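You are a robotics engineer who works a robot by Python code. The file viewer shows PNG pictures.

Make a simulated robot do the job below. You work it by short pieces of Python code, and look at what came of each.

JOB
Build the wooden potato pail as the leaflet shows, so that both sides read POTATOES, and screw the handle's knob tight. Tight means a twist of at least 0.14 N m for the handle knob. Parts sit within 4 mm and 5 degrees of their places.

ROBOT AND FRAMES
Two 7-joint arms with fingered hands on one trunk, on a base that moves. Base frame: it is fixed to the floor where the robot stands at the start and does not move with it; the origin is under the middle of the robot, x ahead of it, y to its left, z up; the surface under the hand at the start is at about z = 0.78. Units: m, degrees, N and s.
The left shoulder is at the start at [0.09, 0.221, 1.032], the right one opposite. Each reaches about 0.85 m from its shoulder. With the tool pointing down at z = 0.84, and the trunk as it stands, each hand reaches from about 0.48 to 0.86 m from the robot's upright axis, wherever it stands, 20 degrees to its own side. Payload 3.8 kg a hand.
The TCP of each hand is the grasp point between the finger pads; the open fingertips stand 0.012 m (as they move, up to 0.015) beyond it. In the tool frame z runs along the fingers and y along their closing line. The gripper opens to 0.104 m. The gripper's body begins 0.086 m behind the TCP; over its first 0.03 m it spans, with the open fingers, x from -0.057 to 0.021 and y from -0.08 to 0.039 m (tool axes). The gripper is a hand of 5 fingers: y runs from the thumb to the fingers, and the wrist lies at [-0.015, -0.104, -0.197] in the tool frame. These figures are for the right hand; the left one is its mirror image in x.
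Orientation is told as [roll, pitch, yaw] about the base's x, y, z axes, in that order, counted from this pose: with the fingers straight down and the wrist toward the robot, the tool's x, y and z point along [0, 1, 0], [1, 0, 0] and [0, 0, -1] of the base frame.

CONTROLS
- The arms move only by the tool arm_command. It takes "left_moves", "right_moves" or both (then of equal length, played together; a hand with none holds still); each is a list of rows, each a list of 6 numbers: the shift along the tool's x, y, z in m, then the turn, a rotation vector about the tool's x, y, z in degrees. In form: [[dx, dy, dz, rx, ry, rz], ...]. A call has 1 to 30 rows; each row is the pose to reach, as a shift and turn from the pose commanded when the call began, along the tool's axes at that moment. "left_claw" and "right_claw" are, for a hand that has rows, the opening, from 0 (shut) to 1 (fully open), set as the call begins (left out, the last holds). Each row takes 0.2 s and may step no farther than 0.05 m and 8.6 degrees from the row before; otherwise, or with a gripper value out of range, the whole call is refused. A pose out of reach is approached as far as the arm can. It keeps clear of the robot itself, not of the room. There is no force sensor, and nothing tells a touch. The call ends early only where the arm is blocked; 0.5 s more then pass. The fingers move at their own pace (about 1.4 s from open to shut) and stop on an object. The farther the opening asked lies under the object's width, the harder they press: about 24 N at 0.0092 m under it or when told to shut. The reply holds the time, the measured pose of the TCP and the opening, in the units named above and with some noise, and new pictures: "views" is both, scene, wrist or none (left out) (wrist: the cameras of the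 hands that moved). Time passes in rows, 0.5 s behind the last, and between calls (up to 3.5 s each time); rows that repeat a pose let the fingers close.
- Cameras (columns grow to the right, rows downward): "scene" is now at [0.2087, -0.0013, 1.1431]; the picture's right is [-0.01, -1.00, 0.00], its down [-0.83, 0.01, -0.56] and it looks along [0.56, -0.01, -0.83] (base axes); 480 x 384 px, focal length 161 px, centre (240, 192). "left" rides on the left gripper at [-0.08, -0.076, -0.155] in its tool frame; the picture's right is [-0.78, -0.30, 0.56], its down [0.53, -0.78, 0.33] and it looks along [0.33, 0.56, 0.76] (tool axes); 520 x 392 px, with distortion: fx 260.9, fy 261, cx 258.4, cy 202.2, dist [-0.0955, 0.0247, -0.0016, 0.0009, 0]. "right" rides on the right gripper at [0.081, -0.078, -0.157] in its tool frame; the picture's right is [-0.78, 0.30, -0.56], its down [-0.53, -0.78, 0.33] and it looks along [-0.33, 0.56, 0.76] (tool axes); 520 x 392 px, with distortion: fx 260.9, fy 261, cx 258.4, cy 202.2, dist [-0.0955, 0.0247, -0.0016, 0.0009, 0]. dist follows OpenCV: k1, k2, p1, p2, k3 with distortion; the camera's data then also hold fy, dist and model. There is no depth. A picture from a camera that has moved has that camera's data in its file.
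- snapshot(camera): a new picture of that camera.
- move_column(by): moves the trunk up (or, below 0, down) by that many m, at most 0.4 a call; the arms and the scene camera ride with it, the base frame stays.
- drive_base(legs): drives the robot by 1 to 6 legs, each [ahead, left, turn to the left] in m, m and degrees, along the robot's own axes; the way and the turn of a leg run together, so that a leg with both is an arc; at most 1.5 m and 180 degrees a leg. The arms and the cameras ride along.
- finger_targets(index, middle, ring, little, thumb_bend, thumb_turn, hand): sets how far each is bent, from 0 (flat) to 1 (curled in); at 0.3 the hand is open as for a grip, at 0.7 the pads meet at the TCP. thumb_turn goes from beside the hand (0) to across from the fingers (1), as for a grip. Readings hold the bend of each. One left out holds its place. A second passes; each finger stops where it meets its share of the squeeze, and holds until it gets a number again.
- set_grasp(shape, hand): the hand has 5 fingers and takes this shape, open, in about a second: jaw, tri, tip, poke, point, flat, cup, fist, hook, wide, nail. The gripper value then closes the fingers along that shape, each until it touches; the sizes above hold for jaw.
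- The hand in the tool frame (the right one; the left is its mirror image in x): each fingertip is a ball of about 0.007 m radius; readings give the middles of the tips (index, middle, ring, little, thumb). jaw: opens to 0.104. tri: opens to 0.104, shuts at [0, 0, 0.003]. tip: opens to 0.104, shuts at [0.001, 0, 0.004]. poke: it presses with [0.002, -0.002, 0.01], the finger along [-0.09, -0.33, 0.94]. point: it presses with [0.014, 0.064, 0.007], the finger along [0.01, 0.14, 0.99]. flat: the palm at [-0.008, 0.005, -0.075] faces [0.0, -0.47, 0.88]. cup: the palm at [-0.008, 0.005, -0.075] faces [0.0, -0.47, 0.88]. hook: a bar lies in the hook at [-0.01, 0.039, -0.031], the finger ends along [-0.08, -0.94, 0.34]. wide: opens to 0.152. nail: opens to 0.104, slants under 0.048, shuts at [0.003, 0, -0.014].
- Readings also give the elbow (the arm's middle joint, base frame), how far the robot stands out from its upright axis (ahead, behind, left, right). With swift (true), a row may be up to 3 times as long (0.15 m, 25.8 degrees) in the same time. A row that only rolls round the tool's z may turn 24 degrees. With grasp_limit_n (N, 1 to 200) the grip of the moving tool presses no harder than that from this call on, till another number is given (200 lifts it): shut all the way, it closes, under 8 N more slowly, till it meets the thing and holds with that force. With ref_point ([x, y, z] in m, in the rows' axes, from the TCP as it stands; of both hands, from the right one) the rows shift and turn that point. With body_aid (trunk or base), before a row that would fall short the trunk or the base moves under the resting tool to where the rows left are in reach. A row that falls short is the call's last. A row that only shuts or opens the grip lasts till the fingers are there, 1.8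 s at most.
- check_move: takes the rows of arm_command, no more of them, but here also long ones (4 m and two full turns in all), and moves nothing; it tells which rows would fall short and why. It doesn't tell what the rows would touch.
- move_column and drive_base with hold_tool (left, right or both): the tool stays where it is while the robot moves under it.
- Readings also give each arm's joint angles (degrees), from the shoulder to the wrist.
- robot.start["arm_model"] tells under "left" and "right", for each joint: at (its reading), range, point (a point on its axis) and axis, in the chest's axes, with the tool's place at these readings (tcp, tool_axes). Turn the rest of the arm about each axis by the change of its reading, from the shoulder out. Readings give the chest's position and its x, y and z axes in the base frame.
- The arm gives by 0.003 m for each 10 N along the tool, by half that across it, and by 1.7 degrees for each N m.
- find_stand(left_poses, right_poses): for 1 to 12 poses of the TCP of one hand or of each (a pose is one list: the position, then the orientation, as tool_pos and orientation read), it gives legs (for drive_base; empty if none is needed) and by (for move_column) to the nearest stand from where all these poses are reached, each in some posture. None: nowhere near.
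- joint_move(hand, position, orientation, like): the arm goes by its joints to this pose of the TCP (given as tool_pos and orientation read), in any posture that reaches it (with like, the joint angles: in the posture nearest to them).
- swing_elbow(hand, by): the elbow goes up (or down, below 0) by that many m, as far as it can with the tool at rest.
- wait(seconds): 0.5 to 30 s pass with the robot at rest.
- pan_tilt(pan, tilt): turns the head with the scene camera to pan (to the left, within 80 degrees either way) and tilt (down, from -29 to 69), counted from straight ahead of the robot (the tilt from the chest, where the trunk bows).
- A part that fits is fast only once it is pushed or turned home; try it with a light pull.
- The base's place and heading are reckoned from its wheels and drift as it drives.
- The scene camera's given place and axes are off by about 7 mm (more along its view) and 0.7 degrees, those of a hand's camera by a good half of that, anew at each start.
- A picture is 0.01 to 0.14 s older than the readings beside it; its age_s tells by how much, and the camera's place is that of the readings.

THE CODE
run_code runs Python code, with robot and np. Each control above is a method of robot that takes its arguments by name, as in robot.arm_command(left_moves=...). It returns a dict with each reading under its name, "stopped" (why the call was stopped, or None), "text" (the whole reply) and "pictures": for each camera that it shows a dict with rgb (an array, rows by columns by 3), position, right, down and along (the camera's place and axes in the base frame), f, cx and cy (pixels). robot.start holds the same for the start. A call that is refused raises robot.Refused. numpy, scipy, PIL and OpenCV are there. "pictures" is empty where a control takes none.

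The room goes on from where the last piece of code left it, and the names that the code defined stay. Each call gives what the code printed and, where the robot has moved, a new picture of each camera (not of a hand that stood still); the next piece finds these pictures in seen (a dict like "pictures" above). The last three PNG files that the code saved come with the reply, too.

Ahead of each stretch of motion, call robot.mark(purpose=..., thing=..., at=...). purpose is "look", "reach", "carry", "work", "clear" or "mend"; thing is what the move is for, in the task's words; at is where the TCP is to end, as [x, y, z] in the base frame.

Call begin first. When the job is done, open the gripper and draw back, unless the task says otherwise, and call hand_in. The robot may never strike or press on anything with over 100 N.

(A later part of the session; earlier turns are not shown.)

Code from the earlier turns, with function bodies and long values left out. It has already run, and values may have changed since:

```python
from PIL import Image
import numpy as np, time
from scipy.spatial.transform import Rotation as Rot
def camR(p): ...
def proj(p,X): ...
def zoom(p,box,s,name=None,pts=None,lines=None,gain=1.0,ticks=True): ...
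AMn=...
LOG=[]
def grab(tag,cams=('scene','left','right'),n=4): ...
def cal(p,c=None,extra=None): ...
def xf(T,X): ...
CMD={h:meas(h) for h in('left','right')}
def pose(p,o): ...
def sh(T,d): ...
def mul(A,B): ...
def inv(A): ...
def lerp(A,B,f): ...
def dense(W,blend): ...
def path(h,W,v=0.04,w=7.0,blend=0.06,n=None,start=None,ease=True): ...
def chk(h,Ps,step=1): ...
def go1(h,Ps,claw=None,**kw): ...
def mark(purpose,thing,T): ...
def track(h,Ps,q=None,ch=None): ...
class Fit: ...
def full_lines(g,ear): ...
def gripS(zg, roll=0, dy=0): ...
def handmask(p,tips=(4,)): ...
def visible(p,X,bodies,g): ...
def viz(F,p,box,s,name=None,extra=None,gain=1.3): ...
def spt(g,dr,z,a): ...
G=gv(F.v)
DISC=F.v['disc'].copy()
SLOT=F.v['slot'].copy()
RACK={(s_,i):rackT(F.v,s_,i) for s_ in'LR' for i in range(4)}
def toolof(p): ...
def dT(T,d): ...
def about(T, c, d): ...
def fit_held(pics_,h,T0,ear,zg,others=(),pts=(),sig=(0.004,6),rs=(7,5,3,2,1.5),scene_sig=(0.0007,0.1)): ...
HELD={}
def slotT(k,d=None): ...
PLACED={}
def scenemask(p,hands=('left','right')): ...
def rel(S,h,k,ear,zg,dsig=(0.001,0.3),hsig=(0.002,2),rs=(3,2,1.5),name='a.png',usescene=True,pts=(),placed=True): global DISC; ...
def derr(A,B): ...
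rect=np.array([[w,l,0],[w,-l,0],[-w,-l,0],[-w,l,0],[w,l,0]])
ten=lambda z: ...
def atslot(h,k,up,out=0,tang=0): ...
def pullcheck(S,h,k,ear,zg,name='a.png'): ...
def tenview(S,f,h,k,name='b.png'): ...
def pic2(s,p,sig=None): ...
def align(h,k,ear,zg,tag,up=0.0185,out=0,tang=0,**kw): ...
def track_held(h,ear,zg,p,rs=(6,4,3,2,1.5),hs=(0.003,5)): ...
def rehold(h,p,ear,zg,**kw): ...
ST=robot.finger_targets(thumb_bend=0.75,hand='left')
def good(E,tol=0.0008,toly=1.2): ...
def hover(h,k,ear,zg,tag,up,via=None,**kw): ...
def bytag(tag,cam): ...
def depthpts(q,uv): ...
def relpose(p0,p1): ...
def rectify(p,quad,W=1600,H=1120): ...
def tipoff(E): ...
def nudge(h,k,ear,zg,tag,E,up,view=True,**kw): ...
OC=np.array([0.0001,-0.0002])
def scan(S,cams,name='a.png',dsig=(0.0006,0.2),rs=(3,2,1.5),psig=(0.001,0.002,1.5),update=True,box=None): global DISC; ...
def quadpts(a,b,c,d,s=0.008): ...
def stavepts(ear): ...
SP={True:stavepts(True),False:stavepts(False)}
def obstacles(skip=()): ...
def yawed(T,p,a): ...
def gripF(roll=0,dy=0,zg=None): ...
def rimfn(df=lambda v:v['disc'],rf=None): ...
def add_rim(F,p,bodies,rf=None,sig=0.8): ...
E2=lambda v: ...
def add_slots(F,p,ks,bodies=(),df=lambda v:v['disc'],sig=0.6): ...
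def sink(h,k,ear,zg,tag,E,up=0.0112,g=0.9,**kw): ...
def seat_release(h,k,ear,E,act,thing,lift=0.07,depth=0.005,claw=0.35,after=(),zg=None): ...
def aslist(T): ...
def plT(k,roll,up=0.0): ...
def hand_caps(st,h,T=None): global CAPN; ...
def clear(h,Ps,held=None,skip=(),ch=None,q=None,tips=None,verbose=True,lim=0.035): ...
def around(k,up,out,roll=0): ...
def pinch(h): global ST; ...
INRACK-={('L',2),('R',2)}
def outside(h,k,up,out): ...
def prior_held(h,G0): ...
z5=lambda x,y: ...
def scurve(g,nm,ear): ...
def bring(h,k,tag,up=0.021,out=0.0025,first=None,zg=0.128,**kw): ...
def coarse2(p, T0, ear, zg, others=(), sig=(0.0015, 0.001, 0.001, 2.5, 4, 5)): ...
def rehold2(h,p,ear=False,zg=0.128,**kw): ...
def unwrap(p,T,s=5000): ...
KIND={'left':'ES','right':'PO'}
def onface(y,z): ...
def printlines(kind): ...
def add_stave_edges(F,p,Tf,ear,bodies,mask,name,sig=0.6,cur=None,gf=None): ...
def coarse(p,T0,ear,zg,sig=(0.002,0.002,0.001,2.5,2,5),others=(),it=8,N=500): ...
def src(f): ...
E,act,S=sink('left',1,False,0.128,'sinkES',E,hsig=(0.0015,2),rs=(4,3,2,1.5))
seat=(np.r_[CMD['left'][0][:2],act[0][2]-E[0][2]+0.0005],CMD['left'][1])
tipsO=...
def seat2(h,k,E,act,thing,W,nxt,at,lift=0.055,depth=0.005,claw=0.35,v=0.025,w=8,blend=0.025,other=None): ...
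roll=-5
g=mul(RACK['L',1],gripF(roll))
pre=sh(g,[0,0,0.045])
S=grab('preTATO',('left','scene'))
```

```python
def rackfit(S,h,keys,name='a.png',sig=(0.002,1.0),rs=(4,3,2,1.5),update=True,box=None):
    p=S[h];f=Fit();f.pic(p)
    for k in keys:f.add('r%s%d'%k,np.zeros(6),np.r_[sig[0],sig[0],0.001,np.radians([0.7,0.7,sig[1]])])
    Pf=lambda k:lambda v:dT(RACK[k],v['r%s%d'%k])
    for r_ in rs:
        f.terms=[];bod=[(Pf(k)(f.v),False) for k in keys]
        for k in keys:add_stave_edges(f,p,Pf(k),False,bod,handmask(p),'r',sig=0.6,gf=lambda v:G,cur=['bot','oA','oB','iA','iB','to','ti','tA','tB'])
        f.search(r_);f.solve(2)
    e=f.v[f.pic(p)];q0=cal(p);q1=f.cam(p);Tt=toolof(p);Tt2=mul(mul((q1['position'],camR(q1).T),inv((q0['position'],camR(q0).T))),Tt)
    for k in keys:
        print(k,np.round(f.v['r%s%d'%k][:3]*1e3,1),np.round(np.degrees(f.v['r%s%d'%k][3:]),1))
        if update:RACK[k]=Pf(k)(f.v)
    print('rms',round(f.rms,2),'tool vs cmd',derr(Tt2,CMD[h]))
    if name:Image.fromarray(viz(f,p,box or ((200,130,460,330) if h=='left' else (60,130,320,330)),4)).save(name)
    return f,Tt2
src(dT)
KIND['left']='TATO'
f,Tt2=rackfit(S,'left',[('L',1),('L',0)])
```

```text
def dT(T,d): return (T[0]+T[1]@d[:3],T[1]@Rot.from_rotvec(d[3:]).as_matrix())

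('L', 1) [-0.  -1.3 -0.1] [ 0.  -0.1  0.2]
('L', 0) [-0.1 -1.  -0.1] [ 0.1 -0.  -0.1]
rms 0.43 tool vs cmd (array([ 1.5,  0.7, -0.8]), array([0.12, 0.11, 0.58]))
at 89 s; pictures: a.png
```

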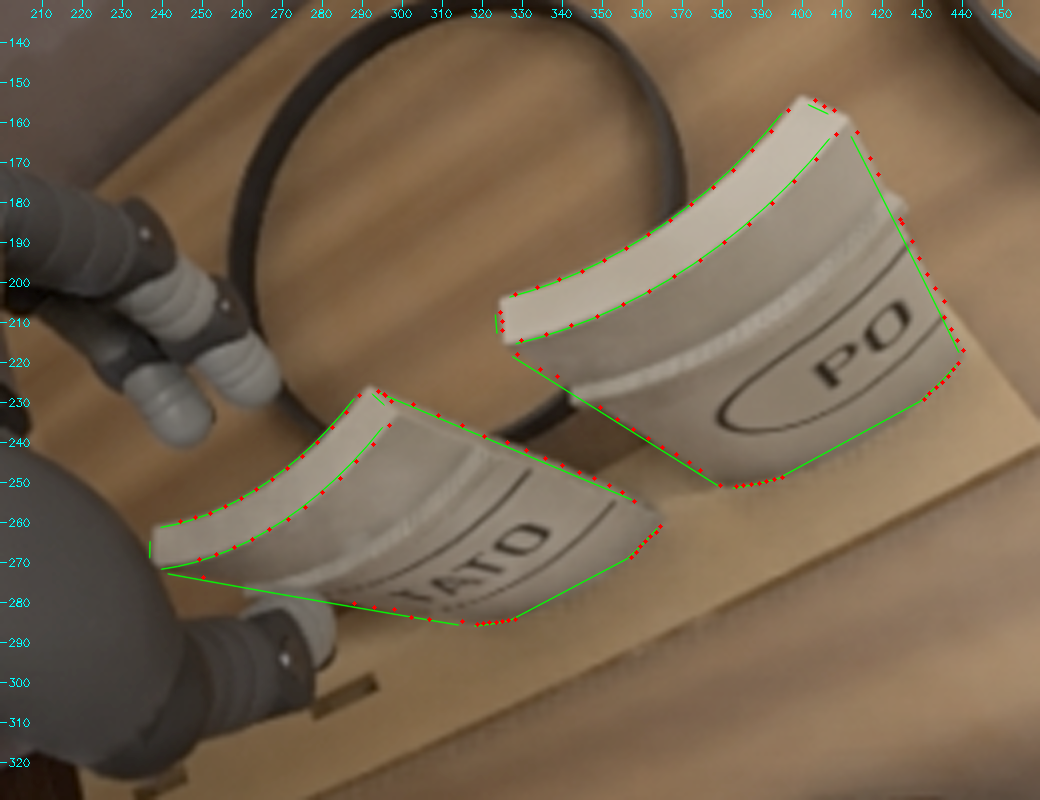

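```python
def pinch2(h,f=0.73,t=0.71):
    global ST
    ST=robot.finger_targets(index=f,middle=f,thumb_bend=t,hand=h);print(h,ST[h+'_bend'],ST[h+'_opening'],ST[h+'_fingertips'])
g=mul(RACK['L',1],gripF(-5));CMD['left']=Tt2
mark('reach','TATO stave',g)
go1('left',path('left',[g],v=0.012))
pinch2('left')
S=grab('atTATO',('left','scene'))
```

```text
t 90.2 stopped None base [-0.0002, -0.0001, -0.2] chest [-0.0194, -0.0008, 1.2727]
  left [0.583, 0.2904, 0.9304] [4.8, 0.2, 2.4] open 0.0369 err mm [-0.1 -1.7 -1.2] deg [-0.2  0.1 -0.3] q [73.2, 55.1, -87.8, 89.0, 47.7, -52.5, 50.0]
left [0.7, 0.7, 0.95, 0.96, 0.7, 1.0] 0.0051 [[-0.0057, 0.0085, 0.0031], [0.0114, 0.0079, 0.0014], [0.0249, -0.0069, -0.0556], [0.0368, -0.0077, -0.0615], [-0.0008, -0.012, 0.0035]]
at 91 s; pictures: scene, left
```

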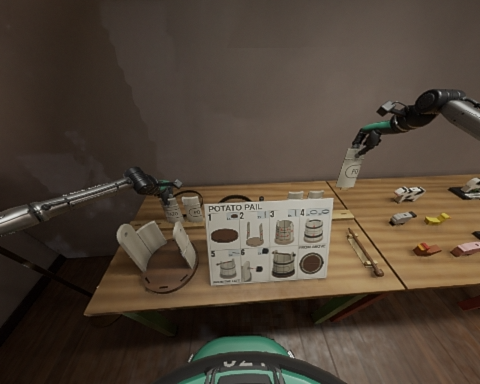

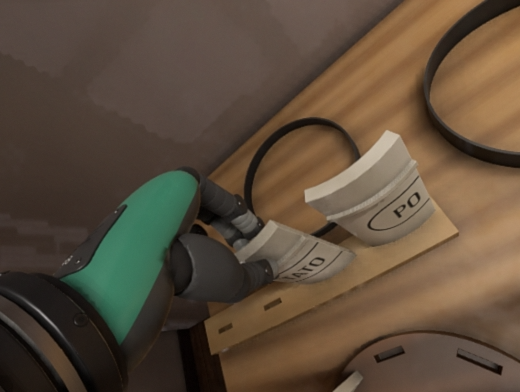

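```python
h='left';g=CMD[h];HELD[h]=mul(inv(toolof(S['left'])),RACK['L',1]);INRACK.discard(('L',1))
mark('carry','TATO stave',plT(0,-5))
a=sh(g,[0,0,0.05]);tg=outside(h,0,0.03,0.02);m1=yawed(a,(a[0]+tg[0])/2+[0.005,0.0,0.012],-90)
P1=path(h,[sh(g,[0,0,0.02])],v=0.006,ease=False)
P2=path(h,[a,m1,tg],start=P1[-1],v=0.03,w=8,blend=0.025)
clear(h,P1+P2,SP[False])
go1(h,P1+P2[:2]);S=grab('liftTATO',(h,));rehold2(h,S[h])
T,f=fit_held([S[h]],h,mul(toolof(S[h]),HELD[h]),False,0.128,rs=(4,3,2,1.5));HELD[h]=mul(inv(toolof(S[h])),T)
D=mul(gripS(0.131),HELD[h]);print(np.round(D[0]*1e3,1),np.round(np.degrees(Rot.from_matrix(D[1]).as_rotvec()),1),f.rms,ST[h+'_fingertips'])
Image.fromarray(viz(f,S[h],(190,150,430,340),4)).save('a.png')
```

```text
left 30 rows; ik err 0.0 q end [  81.   29.  -89.   45.  102. -114. -161.] | slot1-held 14@29, rackL0-held 21@0, slot1-f0 24@29
t 93.0 stopped None base [-0.0002, -0.0001, -0.2] chest [-0.0209, -0.0003, 1.276]
  left [0.5821, 0.2894, 0.9792] [4.7, 0.0, -0.3] open 0.005 err mm [ 0.1 -2.4  0.2] deg [-0.3 -0.1 -0.2] q [76.8, 57.3, -86.1, 92.1, 52.7, -55.3, 44.3]
coarse shift [-5.9 -0.2 -0. ] rot in hand [4.9 4.1 0.9]
[-7.9 10.4  0.1] [5.2 4.3 0.7] 0.46994225364084125 [[-0.0057, 0.0085, 0.0031], [0.0114, 0.0079, 0.0014], [0.0249, -0.0069, -0.0556], [0.0368, -0.0077, -0.0615], [-0.0001, -0.0117, 0.0038]]
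at 93 s; pictures: scene, left, a.png
```

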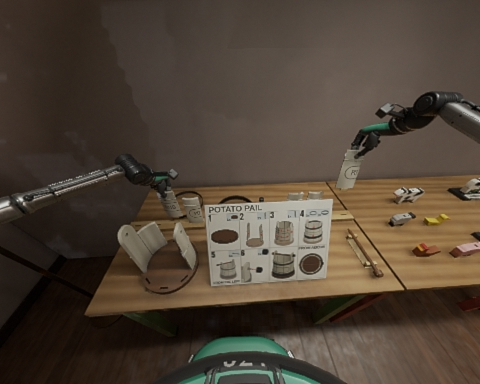

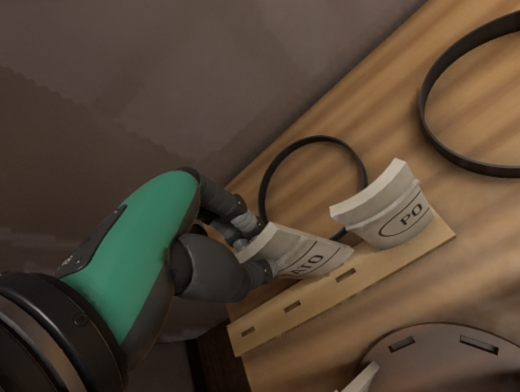

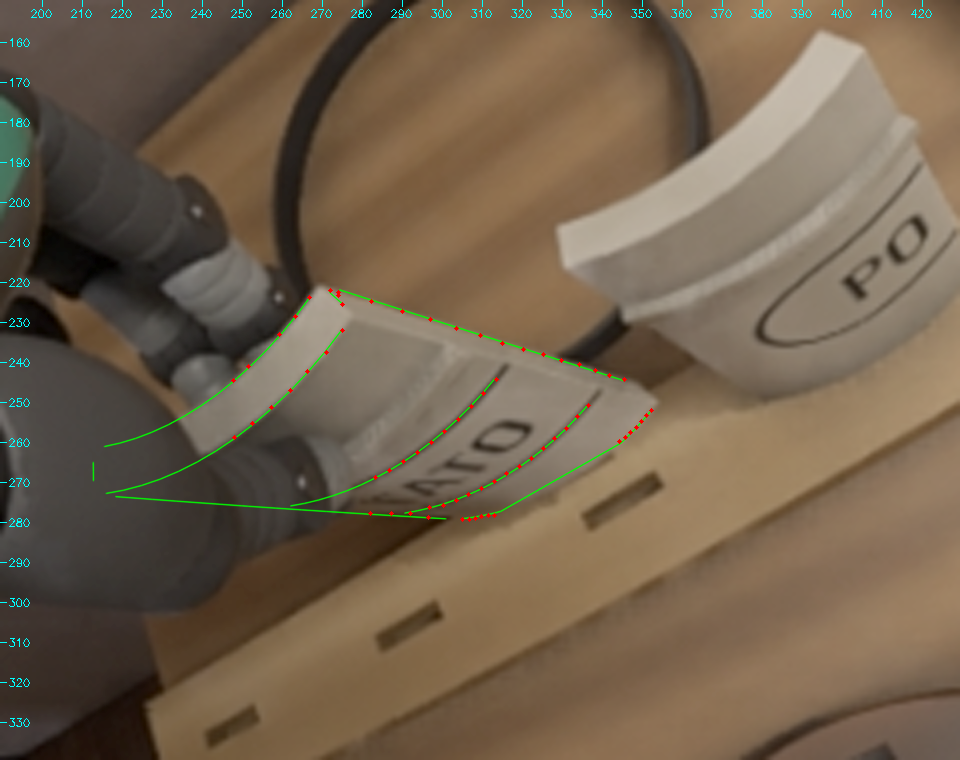

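```python
a=sh(CMD[h],[-0.01,0,0.004]);tg=outside(h,0,0.025,0.012);m1=yawed(a,(a[0]+tg[0])/2+[0.005,0.0,0.008],-90)
P2=path(h,[m1,tg],v=0.03,w=8,blend=0.025)
b,tr=clear(h,P2,SP[False])
P3=[outside(h,0,0.0195,0.001),outside(h,0,0.0,0.0),outside(h,0,-0.005,0.0)]
for (q,e) in track(h,P3,q=tr[-1][0]):print(np.round(q),e)
print(chk(h,P2+P3))
```

```text
left 25 rows; ik err 0.0 q end [  79.   36.  -86.   58.  100. -109. -156.] | slot1-held 6@24, slot1-f0 16@24, rackL0-held 21@0
[  78.   39.  -87.   62.  101. -108. -155.] 1.8076421068307037e-05
[  77.   38.  -88.   60.  101. -106. -156.] 1.8115912315882527e-05
[  77.   37.  -89.   60.  101. -105. -156.] 1.819983822213129e-05
every row is in reach
left fingertips at the last pose, as now bent (base frame): [[0.467, 0.275, 0.925], [0.468, 0.258, 0.927], [0.478, 0.25, 0.986], [0.479, 0.239, 0.995], [0.486, 0.27, 0.926]]
at 93 s; pictures: scene
```

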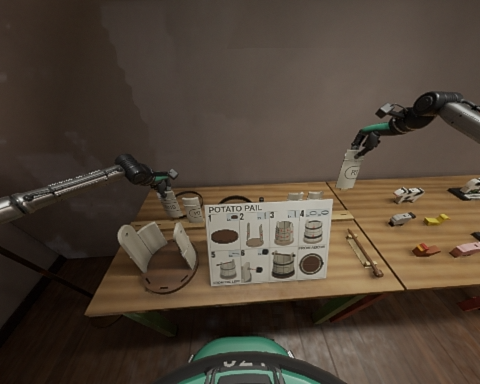

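```python
via=atslot(h,0,0.028,0.022,-0.004);tg=atslot(h,0,0.021,0.004,-0.001);m1=yawed(a,(a[0]+via[0])/2+[0.005,0.0,0.008],-90)
P2=path(h,[m1,via],v=0.03,w=8,blend=0.025);P2=P2[:-2]+path(h,[tg],start=P2[-3],v=0.008,w=3,ease=False)
clear(h,P2,SP[False]);go1(h,P2)
S=grab('hovTATO',(h,'scene'));E,f=rel(S,h,0,False,0.128,dsig=(0.0003,0.1),hsig=(0.0015,2),rs=(4,3,2,1.5));tenview(S,f,h,0);print('tip off',np.round((tipoff(E)-OC)*1e3,2))
```

```text
left 26 rows; ik err 0.0 q end [  78.   38.  -87.   61.  101. -108. -155.] | slot1-held 5@25, slot1-f0 14@25, rackL0-held 21@0, slot6-f3 33@25
t 98.9 stopped None base [-0.0002, -0.0001, -0.2] chest [-0.0186, 0.001, 1.2724]
  left [0.4779, 0.2684, 0.9551] [5.5, 4.3, -178.1] open 0.0051 err mm [-1.6 -1.3  0.8] deg [-0.3 -0.  -0.3] q [79.3, 38.7, -87.8, 62.5, 102.5, -107.8, -154.5]
in slot frame (out,tang,up) mm [ 1.  -1.7 20.8] deg [ 0.2  0.3 -2. ] | shift in hand [-0.9 -0.2 -0.7] [ 0.4  0.1 -1.8] | disc moved [ 0.  -0.2  0.1] -0.06 | rms 0.53 med 0.27 sd [0.5 0.5 0.9]
   placed 2 [0.1 0.  0.2] [0.1 0.3 1. ]   placed 6 [0.3 0.1 0. ] [0.1 0.1 0.4]   placed 1 [-0.2 -0.3  0.2] [ 0.2 -0.  -0.9]
tip off [ 0.8  -1.47]
at 99 s; pictures: scene, left, a.png, b.png
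```

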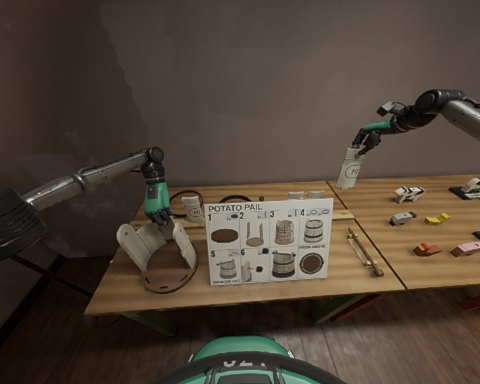

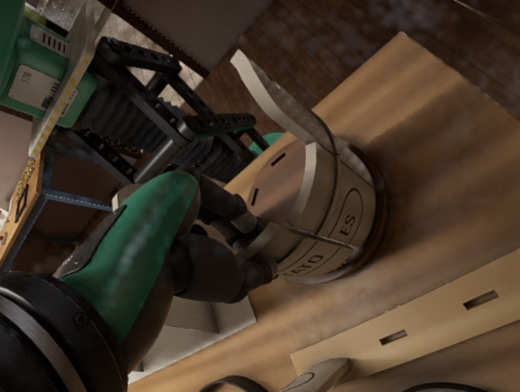

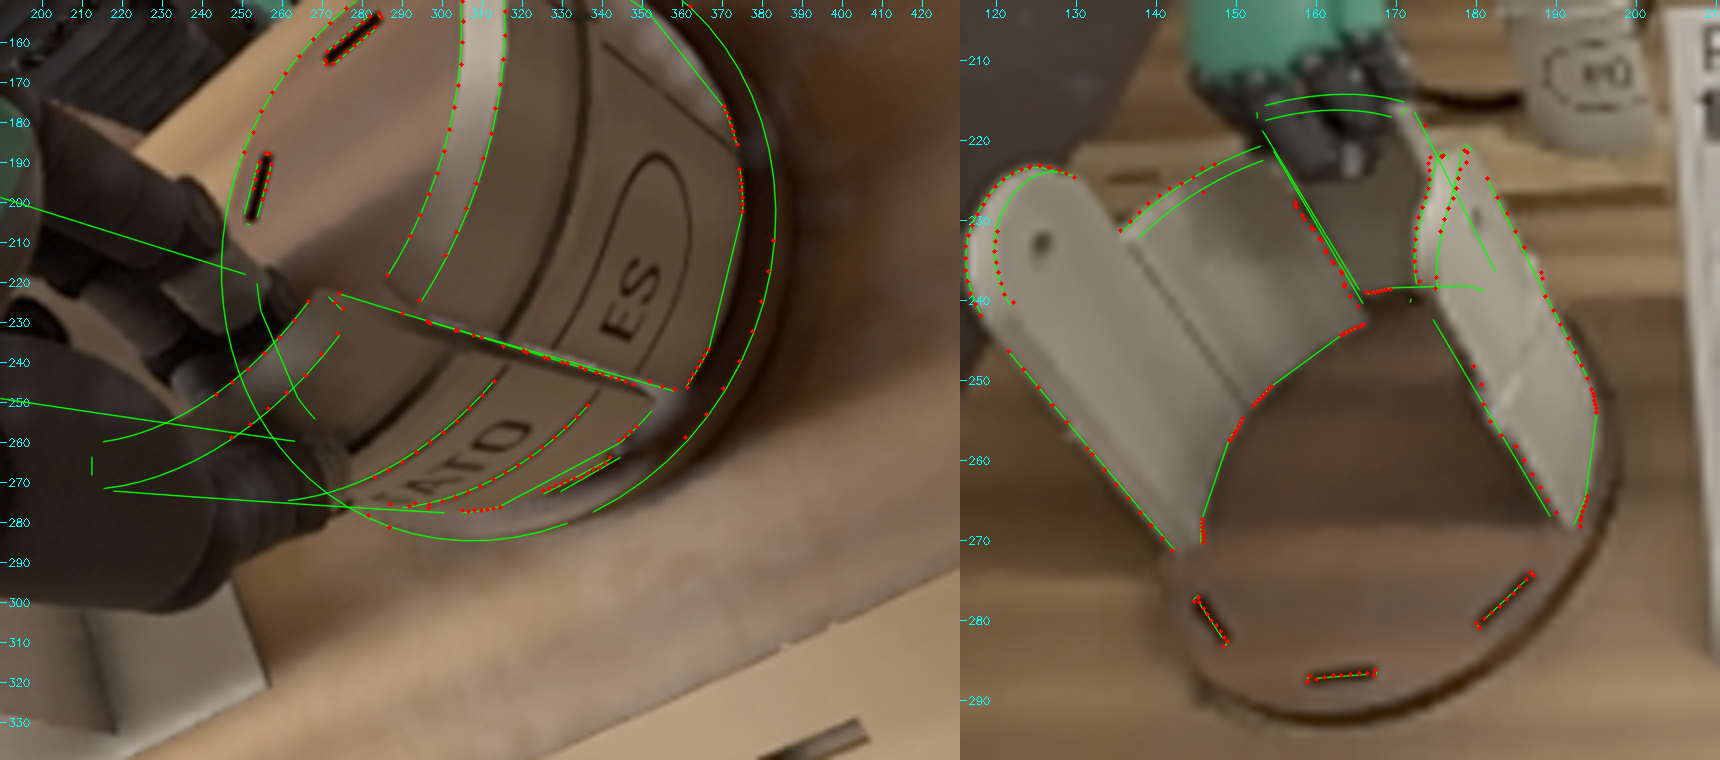

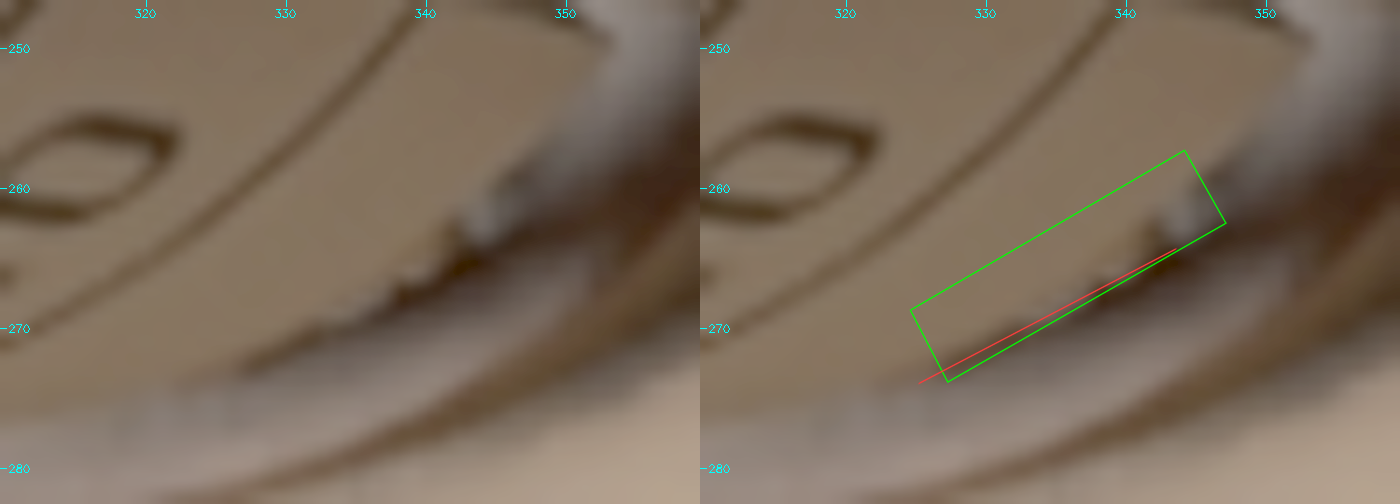

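```python
E,S=hover(h,0,False,0.128,'hovTATO2',0.0182,hsig=(0.001,1.5),rs=(3,2,1.5));print('tip off',np.round((tipoff(E)-OC)*1e3,2))
```

```text
in slot frame (out,tang,up) mm [ 1.7  2.7 16.5] deg [ 1.  -0.   1.1] | shift in hand [-0.2  2.1 -1. ] [0.8 0.1 1.2] | disc moved [ 0.1 -0.1 -0.1] 0.01 | rms 0.45 med 0.24 sd [0.5 0.5 0.7]
   placed 2 [0.1 0.1 0.2] [0.1 0.2 0.8]   placed 6 [0.3 0.  0.3] [0.2 0.2 0.4]   placed 1 [-0.2  0.   0.2] [-0.1  0.1 -0.2]
tip off [1.63 3.18]
at 100 s; pictures: scene, left, a.png, b.png
```

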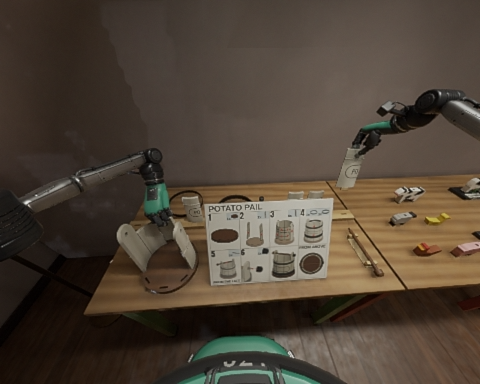

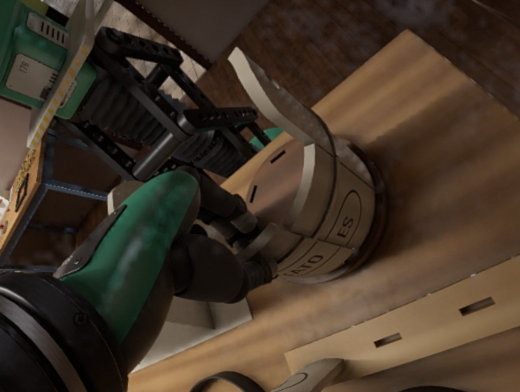

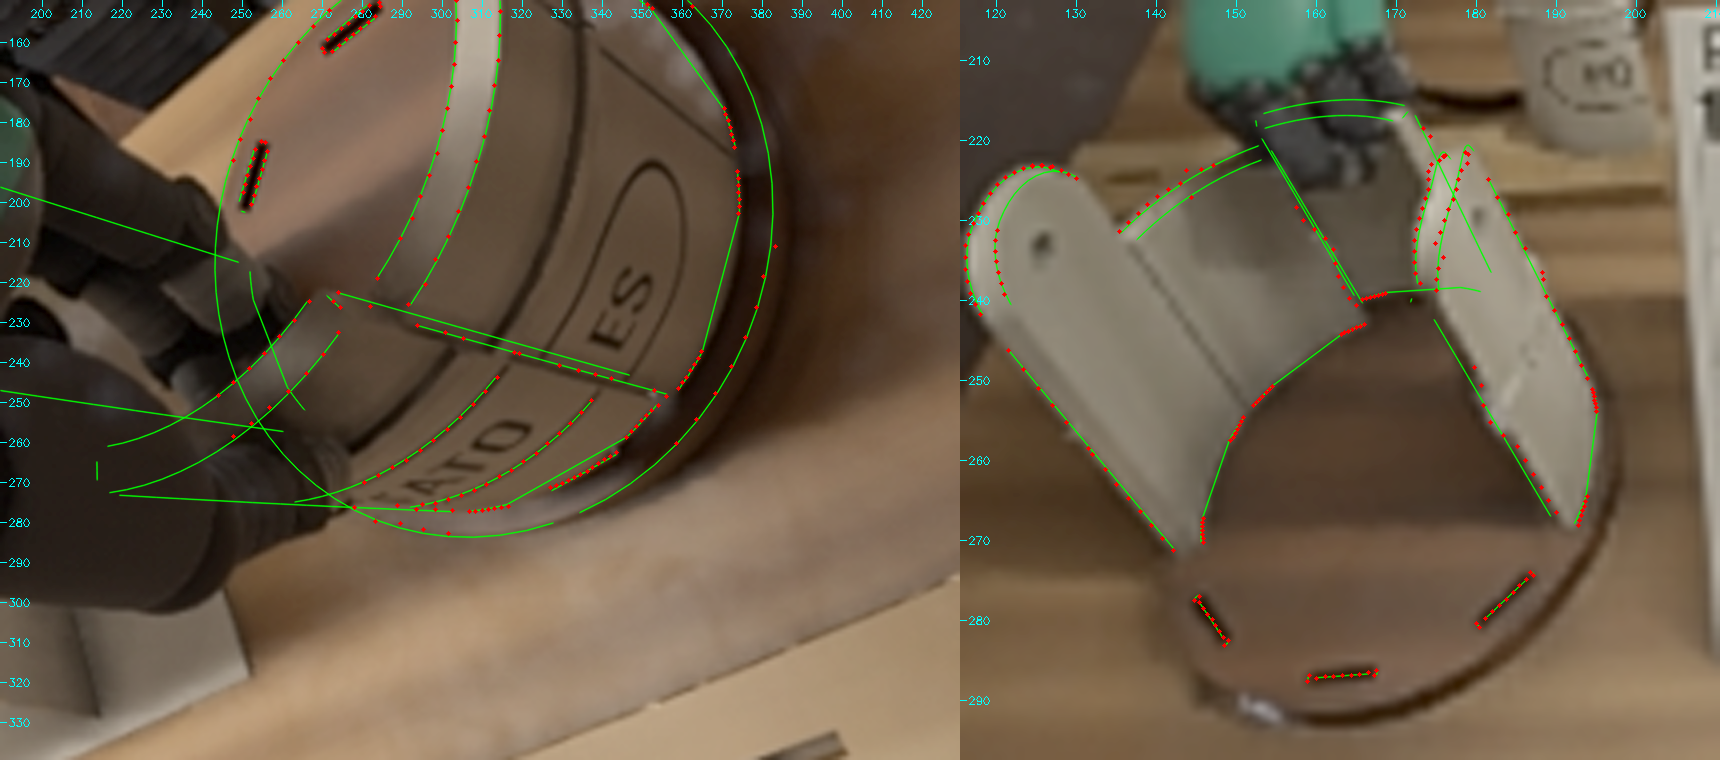

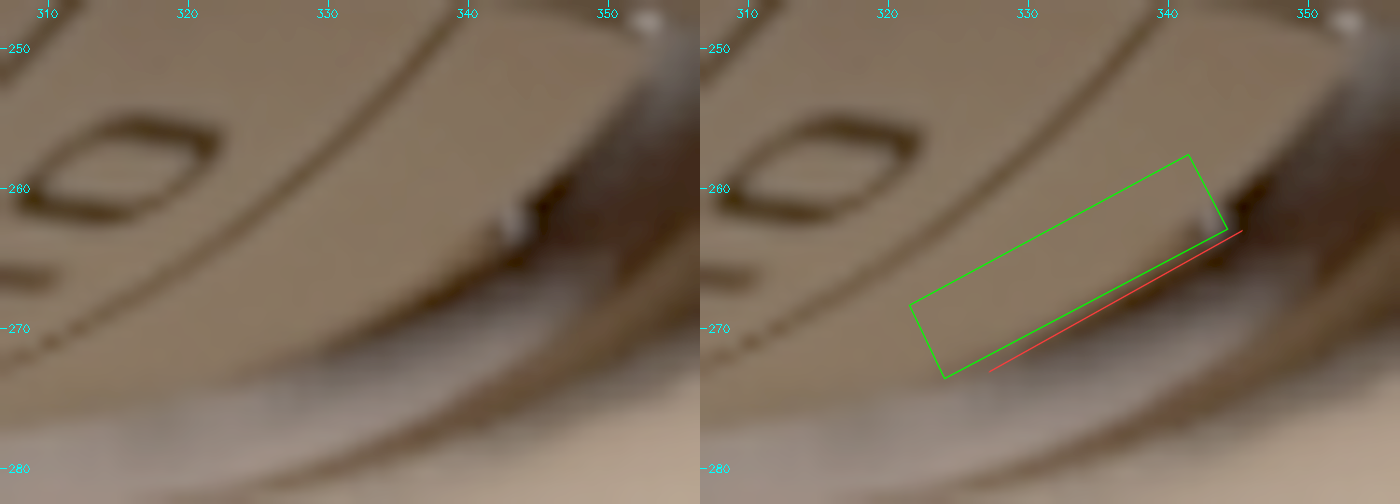

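```python
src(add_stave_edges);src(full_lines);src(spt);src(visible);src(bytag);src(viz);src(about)
pl=[p for p in LOG if p['tag']=='liftTATO'][0];pr=[p for p in LOG if p['tag']=='preTATO' and p['cam']=='left'][0];pa=[p for p in LOG if p['tag']=='atTATO' and p['cam']=='left'][0]
a=zoom(pl,(255,210,365,290),8,gain=1.3);b=zoom(S['left'],(255,210,365,290),8,gain=1.6)
Image.fromarray(np.hstack([a,b])).save('a.png')
```

```text
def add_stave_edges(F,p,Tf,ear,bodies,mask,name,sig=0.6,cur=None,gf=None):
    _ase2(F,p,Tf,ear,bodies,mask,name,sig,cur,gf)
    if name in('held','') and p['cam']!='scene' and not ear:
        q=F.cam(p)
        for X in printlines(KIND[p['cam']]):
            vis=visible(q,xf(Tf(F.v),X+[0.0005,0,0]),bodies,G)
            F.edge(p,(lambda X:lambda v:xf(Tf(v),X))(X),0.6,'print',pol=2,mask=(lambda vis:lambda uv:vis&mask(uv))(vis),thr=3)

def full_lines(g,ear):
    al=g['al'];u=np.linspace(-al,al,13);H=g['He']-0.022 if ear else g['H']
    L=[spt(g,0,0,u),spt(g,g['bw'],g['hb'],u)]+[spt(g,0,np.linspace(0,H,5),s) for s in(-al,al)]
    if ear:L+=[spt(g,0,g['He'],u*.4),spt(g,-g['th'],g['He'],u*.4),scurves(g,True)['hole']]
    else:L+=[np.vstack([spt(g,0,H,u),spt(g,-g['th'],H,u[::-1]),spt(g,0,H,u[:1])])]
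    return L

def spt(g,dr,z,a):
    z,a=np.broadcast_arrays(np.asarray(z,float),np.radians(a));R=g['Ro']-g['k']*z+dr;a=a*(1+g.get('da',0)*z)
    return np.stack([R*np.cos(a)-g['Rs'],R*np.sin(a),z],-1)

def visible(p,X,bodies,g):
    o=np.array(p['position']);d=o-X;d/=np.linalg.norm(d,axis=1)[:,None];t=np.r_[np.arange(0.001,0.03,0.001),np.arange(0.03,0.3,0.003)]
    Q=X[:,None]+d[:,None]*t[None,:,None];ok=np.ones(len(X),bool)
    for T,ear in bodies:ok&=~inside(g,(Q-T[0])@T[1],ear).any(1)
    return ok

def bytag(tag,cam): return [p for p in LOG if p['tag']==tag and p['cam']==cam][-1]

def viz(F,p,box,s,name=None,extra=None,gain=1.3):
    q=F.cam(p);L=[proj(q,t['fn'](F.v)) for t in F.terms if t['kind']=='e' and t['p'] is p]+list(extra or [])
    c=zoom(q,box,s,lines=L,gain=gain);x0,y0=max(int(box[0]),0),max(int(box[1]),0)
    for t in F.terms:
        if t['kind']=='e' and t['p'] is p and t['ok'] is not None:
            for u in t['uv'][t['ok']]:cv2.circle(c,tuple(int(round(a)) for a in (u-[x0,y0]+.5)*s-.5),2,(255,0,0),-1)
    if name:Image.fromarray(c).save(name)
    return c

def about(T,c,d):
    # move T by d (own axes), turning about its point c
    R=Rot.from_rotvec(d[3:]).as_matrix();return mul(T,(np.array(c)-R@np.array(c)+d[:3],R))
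at 100 s; pictures: a.png
```

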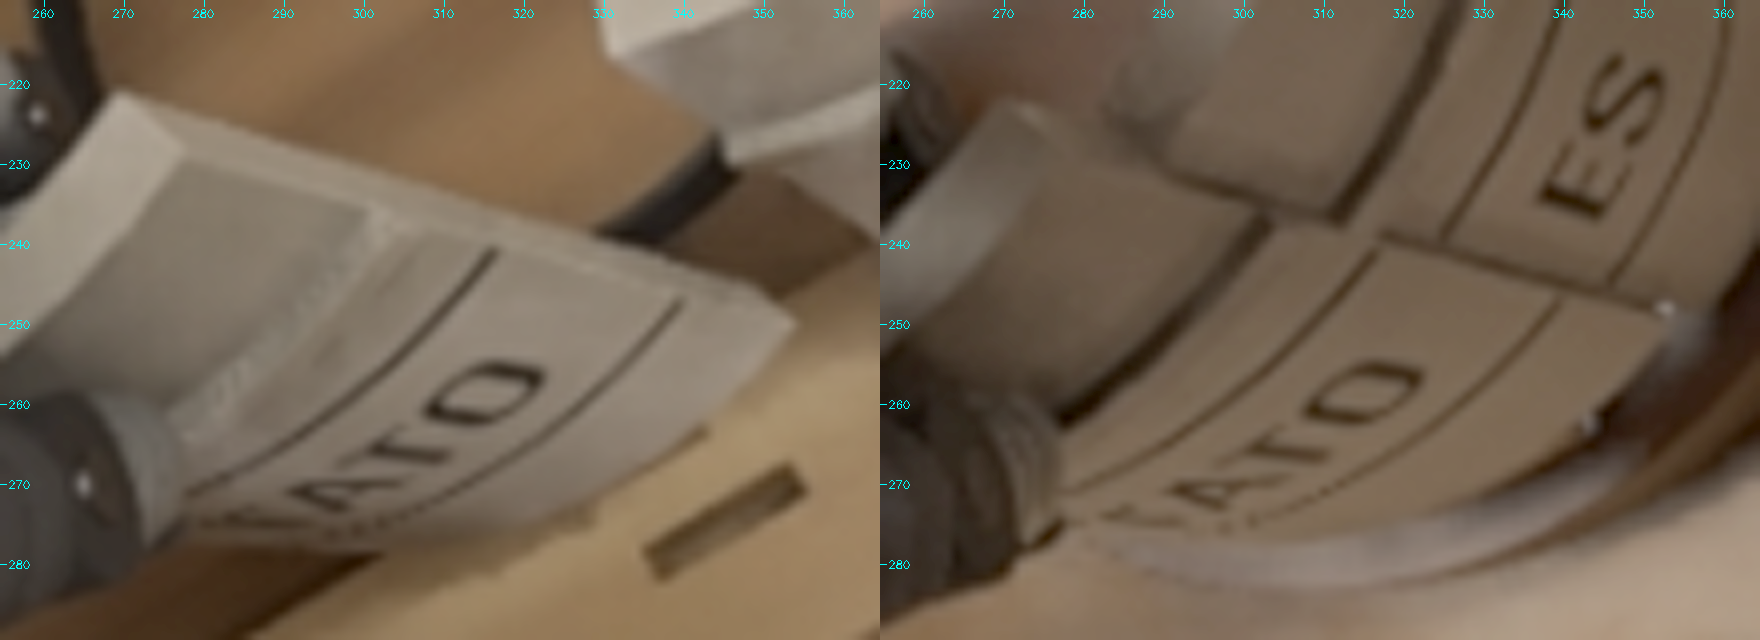

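```python
h='left'
al=G['al'];cB=[spt(G,0,G['H'],al),spt(G,-G['th'],G['H'],al),spt(G,0,0,al),spt(G,-G['th'],0,al)]
uvs=[(277.4,228.3),(269.7,220.6),(354,249.8),(348.7,245.2)]
T,f=fit_held([pl],h,mul(toolof(pl),HELD[h]),False,0.128,pts=[(pl,X,u) for X,u in zip(cB,uvs)],rs=(3,2,1.5,1.5))
H1=mul(inv(toolof(pl)),T);D=mul(gripS(0.131),H1);print(np.round(D[0]*1e3,1),np.round(np.degrees(Rot.from_matrix(D[1]).as_rotvec()),1),f.rms,f.sd['d'])
print(np.round(proj(f.cam(pl),xf(T,np.array(cB))),1))
Image.fromarray(viz(f,pl,(235,210,365,290),10,extra=[(xf(T,ten(-0.015)),1),(xf(T,spt(G,0,np.linspace(0,G['H'],5),al)),2)])).save('b.png')
def rel2(S,h,k,dsig=(0.0003,0.1),rs=(3,2,1.5),name='a.png',Hh=None,quiet=False):
    global DISC
    p=S[h];Tt=toolof(p);Hh=Hh or HELD[h];f=Fit()
    f.add('disc',DISC,[dsig[0],dsig[0],0.0003,dsig[1],1e-6]);f.add('slot',SLOT,1e-6)
    for j in PLACED:f.add('pl%d'%j,PLACED[j].get('d',np.zeros(6)),np.r_[[.0004]*3,np.radians([.4,.7,.9])],prior=np.zeros(6))
    Pf=lambda j:lambda v:dT(slotT(j,v['disc']),v['pl%d'%j]);ps=[p]+([S['scene']] if 'scene' in S else [])
    for q in ps:f.pic(q,(0.0005,0.08))
    q0=cal(p);C0=(q0['position'],camR(q0).T)
    def tool():q1=f.cam(p);return mul(mul((q1['position'],camR(q1).T),inv(C0)),Tt)
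    for r_ in rs:
        f.terms=[];bod=[(mul(tool(),Hh),False)]+[(Pf(j)(f.v),PLACED[j]['ear']) for j in PLACED]
        for q in ps:
            s_=q['cam']=='scene';m=scenemask(q) if s_ else handmask(q,(0,1,4))
            add_slots(f,q,[j for j in range(8) if j not in PLACED and j!=k],bod)
            for j in PLACED:add_stave_edges(f,q,Pf(j),PLACED[j]['ear'],bod,m,'pl',sig=0.9,gf=lambda v:G,cur=['bot','ibot','to','ti']+([] if (j+1)%8 in PLACED or (j+1)%8==k else['oB','iB'])+([] if (j-1)%8 in PLACED or (j-1)%8==k else['oA','iA']))
        f.search(r_);f.solve(2)
    Tt2=tool();dd=f.v['disc']-DISC;DISC=f.v['disc'].copy();CMD[h]=Tt2;E=mul(inv(slotT(k)),mul(Tt2,Hh))
    print(f'in slot frame (out,tang,up) mm {np.round(E[0]*1e3,1)} deg {np.round(np.degrees(Rot.from_matrix(E[1]).as_rotvec()),1)} tip off {np.round((tipoff(E)-OC)*1e3,2)} | tool fit-read {derr(Tt2,Tt)[0]} | disc moved {np.round(dd[:3]*1e3,1)} {dd[3]:.2f} | rms {f.rms:.2f}')
    if name:
        ex=[(xf(mul(Tt2,Hh),L),2) for L in full_lines(G,False)+printlines(KIND[h])]+[(xf(slotT(k),rect),3),(xf(mul(Tt2,Hh),ten(-0.015)),1)]
        Image.fromarray(viz(f,p,(210,140,410,320) if h=='left' else (110,140,310,320),5,extra=ex)).save(name)
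    return E,f
HELD[h]=H1
for tg_ in('hovTATO','hovTATO2'):
    E,f=rel2({c:bytag(tg_,c) for c in(h,'scene')},h,0)
```

```text
[-8.  10.5 -0.6] [5.3 4.2 0.8] 0.5240924347368454 [0.0008 0.0009 0.0019 0.0044 0.004  0.006 ]
[[277.7 227.9]
 [269.3 220.4]
 [353.9 250.2]
 [347.5 245.2]]
in slot frame (out,tang,up) mm [ 2.7 -2.  21.8] deg [-0.1  0.1 -0.2] tip off [ 2.6  -1.85] | tool fit-read [0.9 1.  1.1] | disc moved [-0.1 -0.1 -0. ] 0.01 | rms 0.38
in slot frame (out,tang,up) mm [ 2.9  0.8 17.6] deg [-0.1 -0.3  1.7] tip off [2.87 1.  ] | tool fit-read [-0.6  0.3  1.1] | disc moved [ 0. -0. -0.] 0.01 | rms 0.42
at 100 s; pictures: b.png, a.png
```

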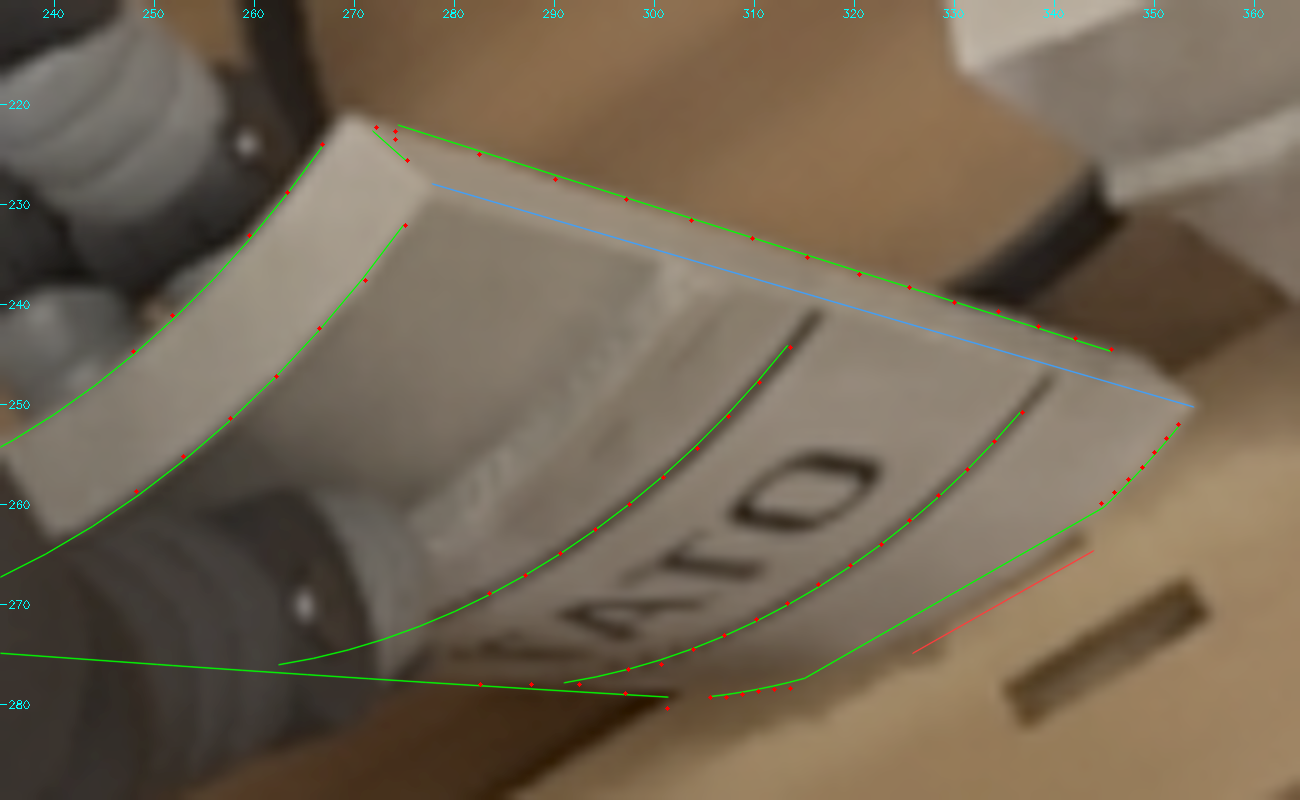

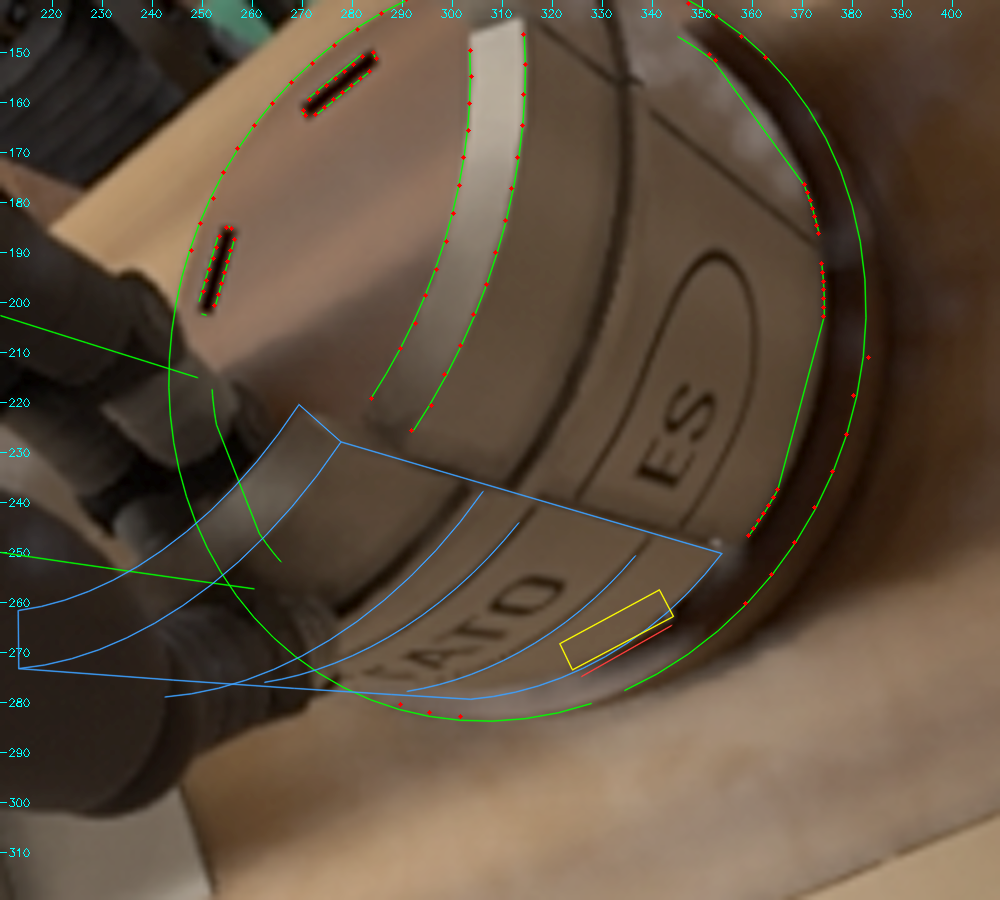

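```python
def gripfit(p,T0,name=None):
    # stave still in the rack, seen at the grip: pose in the hand
    h=p['cam'];f=Fit();f.pic(p);f.add('d',np.zeros(6),np.r_[[0.0007]*2,0.0004,np.radians([1,1.5,1.5])]);Tf=lambda v:dT(T0,v['d'])
    for r_ in(4,3,2,1.5):
        f.terms=[];add_stave_edges(f,p,Tf,False,[(Tf(f.v),False)],handmask(p),'',sig=0.6,gf=lambda v:G);f.search(r_);f.solve(2)
    q0=cal(p);q1=f.cam(p);Tt2=mul(mul((q1['position'],camR(q1).T),inv((q0['position'],camR(q0).T))),toolof(p))
    if name:Image.fromarray(viz(f,p,(190,150,430,340) if h=='left' else (90,150,330,340),4)).save(name)
    return mul(inv(Tt2),Tf(f.v))
def joint(h,k,lifts,hovs,Hg=None,pts=(),rs=(3,2,1.5),name='a.png',dsig=(0.0003,0.1),skipv=(),hs=(0.002,2)):
    global DISC
    f=Fit();H0=HELD[h];zg=0.131
    f.add('d',np.zeros(6),np.r_[[hs[0]]*3,[np.radians(hs[1])]*3]);f.add('disc',DISC,[dsig[0],dsig[0],0.0003,dsig[1],1e-6]);f.add('slot',SLOT,1e-6)
    for j in PLACED:f.add('pl%d'%j,np.zeros(6),np.r_[[.0004]*3,np.radians([.4,.7,.9])])
    Pf=lambda j:lambda v:dT(slotT(j,v['disc']),v['pl%d'%j]);Hf=lambda v:about(H0,[0,0,zg],v['d'])
    def toolf(p):
        q0=cal(p);M=mul(inv((q0['position'],camR(q0).T)),toolof(p));f.pic(p)
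        def fn(v):q1=f.cam(p,v);return mul((q1['position'],camR(q1).T),M)
        return fn
    TF={id(p):(lambda tf:lambda v:mul(tf(v),Hf(v)))(toolf(p)) for p in list(lifts)+[s[h] for s in hovs]}
    for s in hovs:f.pic(s['scene'])
    for p,X,uv in pts:f.pt(p,(lambda X,Tf:lambda v:xf(Tf(v),X))(X,TF[id(p)]),uv,0.7)
    if Hg is not None:
        c=inv(Hg)[0];f.con(lambda v:xf(Hf(v),c)/[0.001,0.002,0.0007])
    for r_ in rs:
        f.terms=[t for t in f.terms if t['kind']!='e']
        for p in lifts:
            Tf=TF[id(p)];add_stave_edges(f,p,Tf,False,[(Tf(f.v),False)],handmask(p),'',sig=0.6,gf=lambda v:G,cur=[c for c in['bot','oA','oB','iA','iB','to','ti','tA','tB'] if c not in skipv])
        for s in hovs:
            Tf=TF[id(s[h])];bod=[(Tf(f.v),False)]+[(Pf(j)(f.v),PLACED[j]['ear']) for j in PLACED]
            for q in(s[h],s['scene']):
                s_=q['cam']=='scene';m=scenemask(q) if s_ else handmask(q,(0,1,4))
                add_stave_edges(f,q,Tf,False,bod,m if s_ else handmask(q),'' if not s_ else 'sc',sig=0.8,gf=lambda v:G,cur=['bot','ibot','to','ti']+([] if (k+1)%8 in PLACED else['oB','iB'])+([] if (k-1)%8 in PLACED else['oA','iA']))
                add_slots(f,q,[j for j in range(8) if j not in PLACED and j!=k],bod)
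                for j in PLACED:add_stave_edges(f,q,Pf(j),PLACED[j]['ear'],bod,m,'pl',sig=0.9,gf=lambda v:G,cur=['bot','ibot','to','ti']+([] if (j+1)%8 in PLACED or (j+1)%8==k else['oB','iB'])+([] if (j-1)%8 in PLACED or (j-1)%8==k else['oA','iA']))
        f.search(r_);f.solve(2)
    DISC=f.v['disc'].copy();HELD[h]=Hf(f.v);print('held change',np.round(f.v['d'][:3]*1e3,1),np.round(np.degrees(f.v['d'][3:]),1),'sd',np.round(f.sd['d'][:3]*1e3,1),'rms',round(f.rms,2),'disc',np.round(DISC[:4],4))
    for s in hovs:
        T=TF[id(s[h])](f.v);E=mul(inv(slotT(k)),T);print(f'  {s[h]["tag"]}: (out,tang,up) {np.round(E[0]*1e3,1)} deg {np.round(np.degrees(Rot.from_matrix(E[1]).as_rotvec()),1)} tip off {np.round((tipoff(E)-OC)*1e3,2)}')
    CMD[h]=mul(T,inv(HELD[h]))
    if name:
        bx=(230,170,400,310) if h=='left' else (120,170,290,310);ims=[viz(f,p,bx,5,extra=[(xf(TF[id(p)](f.v),ten(-0.015)),1)]+([(xf(slotT(k),rect),3)] if p is s[h] else [])) for p in list(lifts)[-1:]+[s[h]]]
        Image.fromarray(np.hstack(ims)).save(name)
    return E,f
Hg=gripfit(pa,RACK['L',1],'b.png');D=mul(gripS(0.131),Hg);print('grip',np.round(inv(Hg)[0]*1e3,1),np.round(np.degrees(Rot.from_matrix(D[1]).as_rotvec()),1),'now',np.round(inv(HELD[h])[0]*1e3,1))
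hv=[{c:bytag(t,c) for c in(h,'scene')} for t in('hovTATO','hovTATO2')]
E,f=joint(h,0,[pl],hv,Hg,pts=[(pl,X,u) for X,u in zip(cB,uvs)],skipv=('oA',))
```

```text
grip [ -8.    1.3 131.6] [5.  1.3 0.9] now [ -8.3   1.9 131.8]
held change [-0.2 -0.1  0. ] [ 0.2  0.2 -0.9] sd [0.2 0.3 0.5] rms 0.45 disc [0.3936 0.2647 0.8022 2.5804]
  hovTATO: (out,tang,up) [ 2.  -1.7 21.5] deg [ 0.1  0.3 -1.2] tip off [ 1.82 -1.5 ]
  hovTATO2: (out,tang,up) [ 2.2  1.1 17.6] deg [ 0.1 -0.2  0.8] tip off [2.09 1.36]
at 100 s; pictures: b.png, a.png
```

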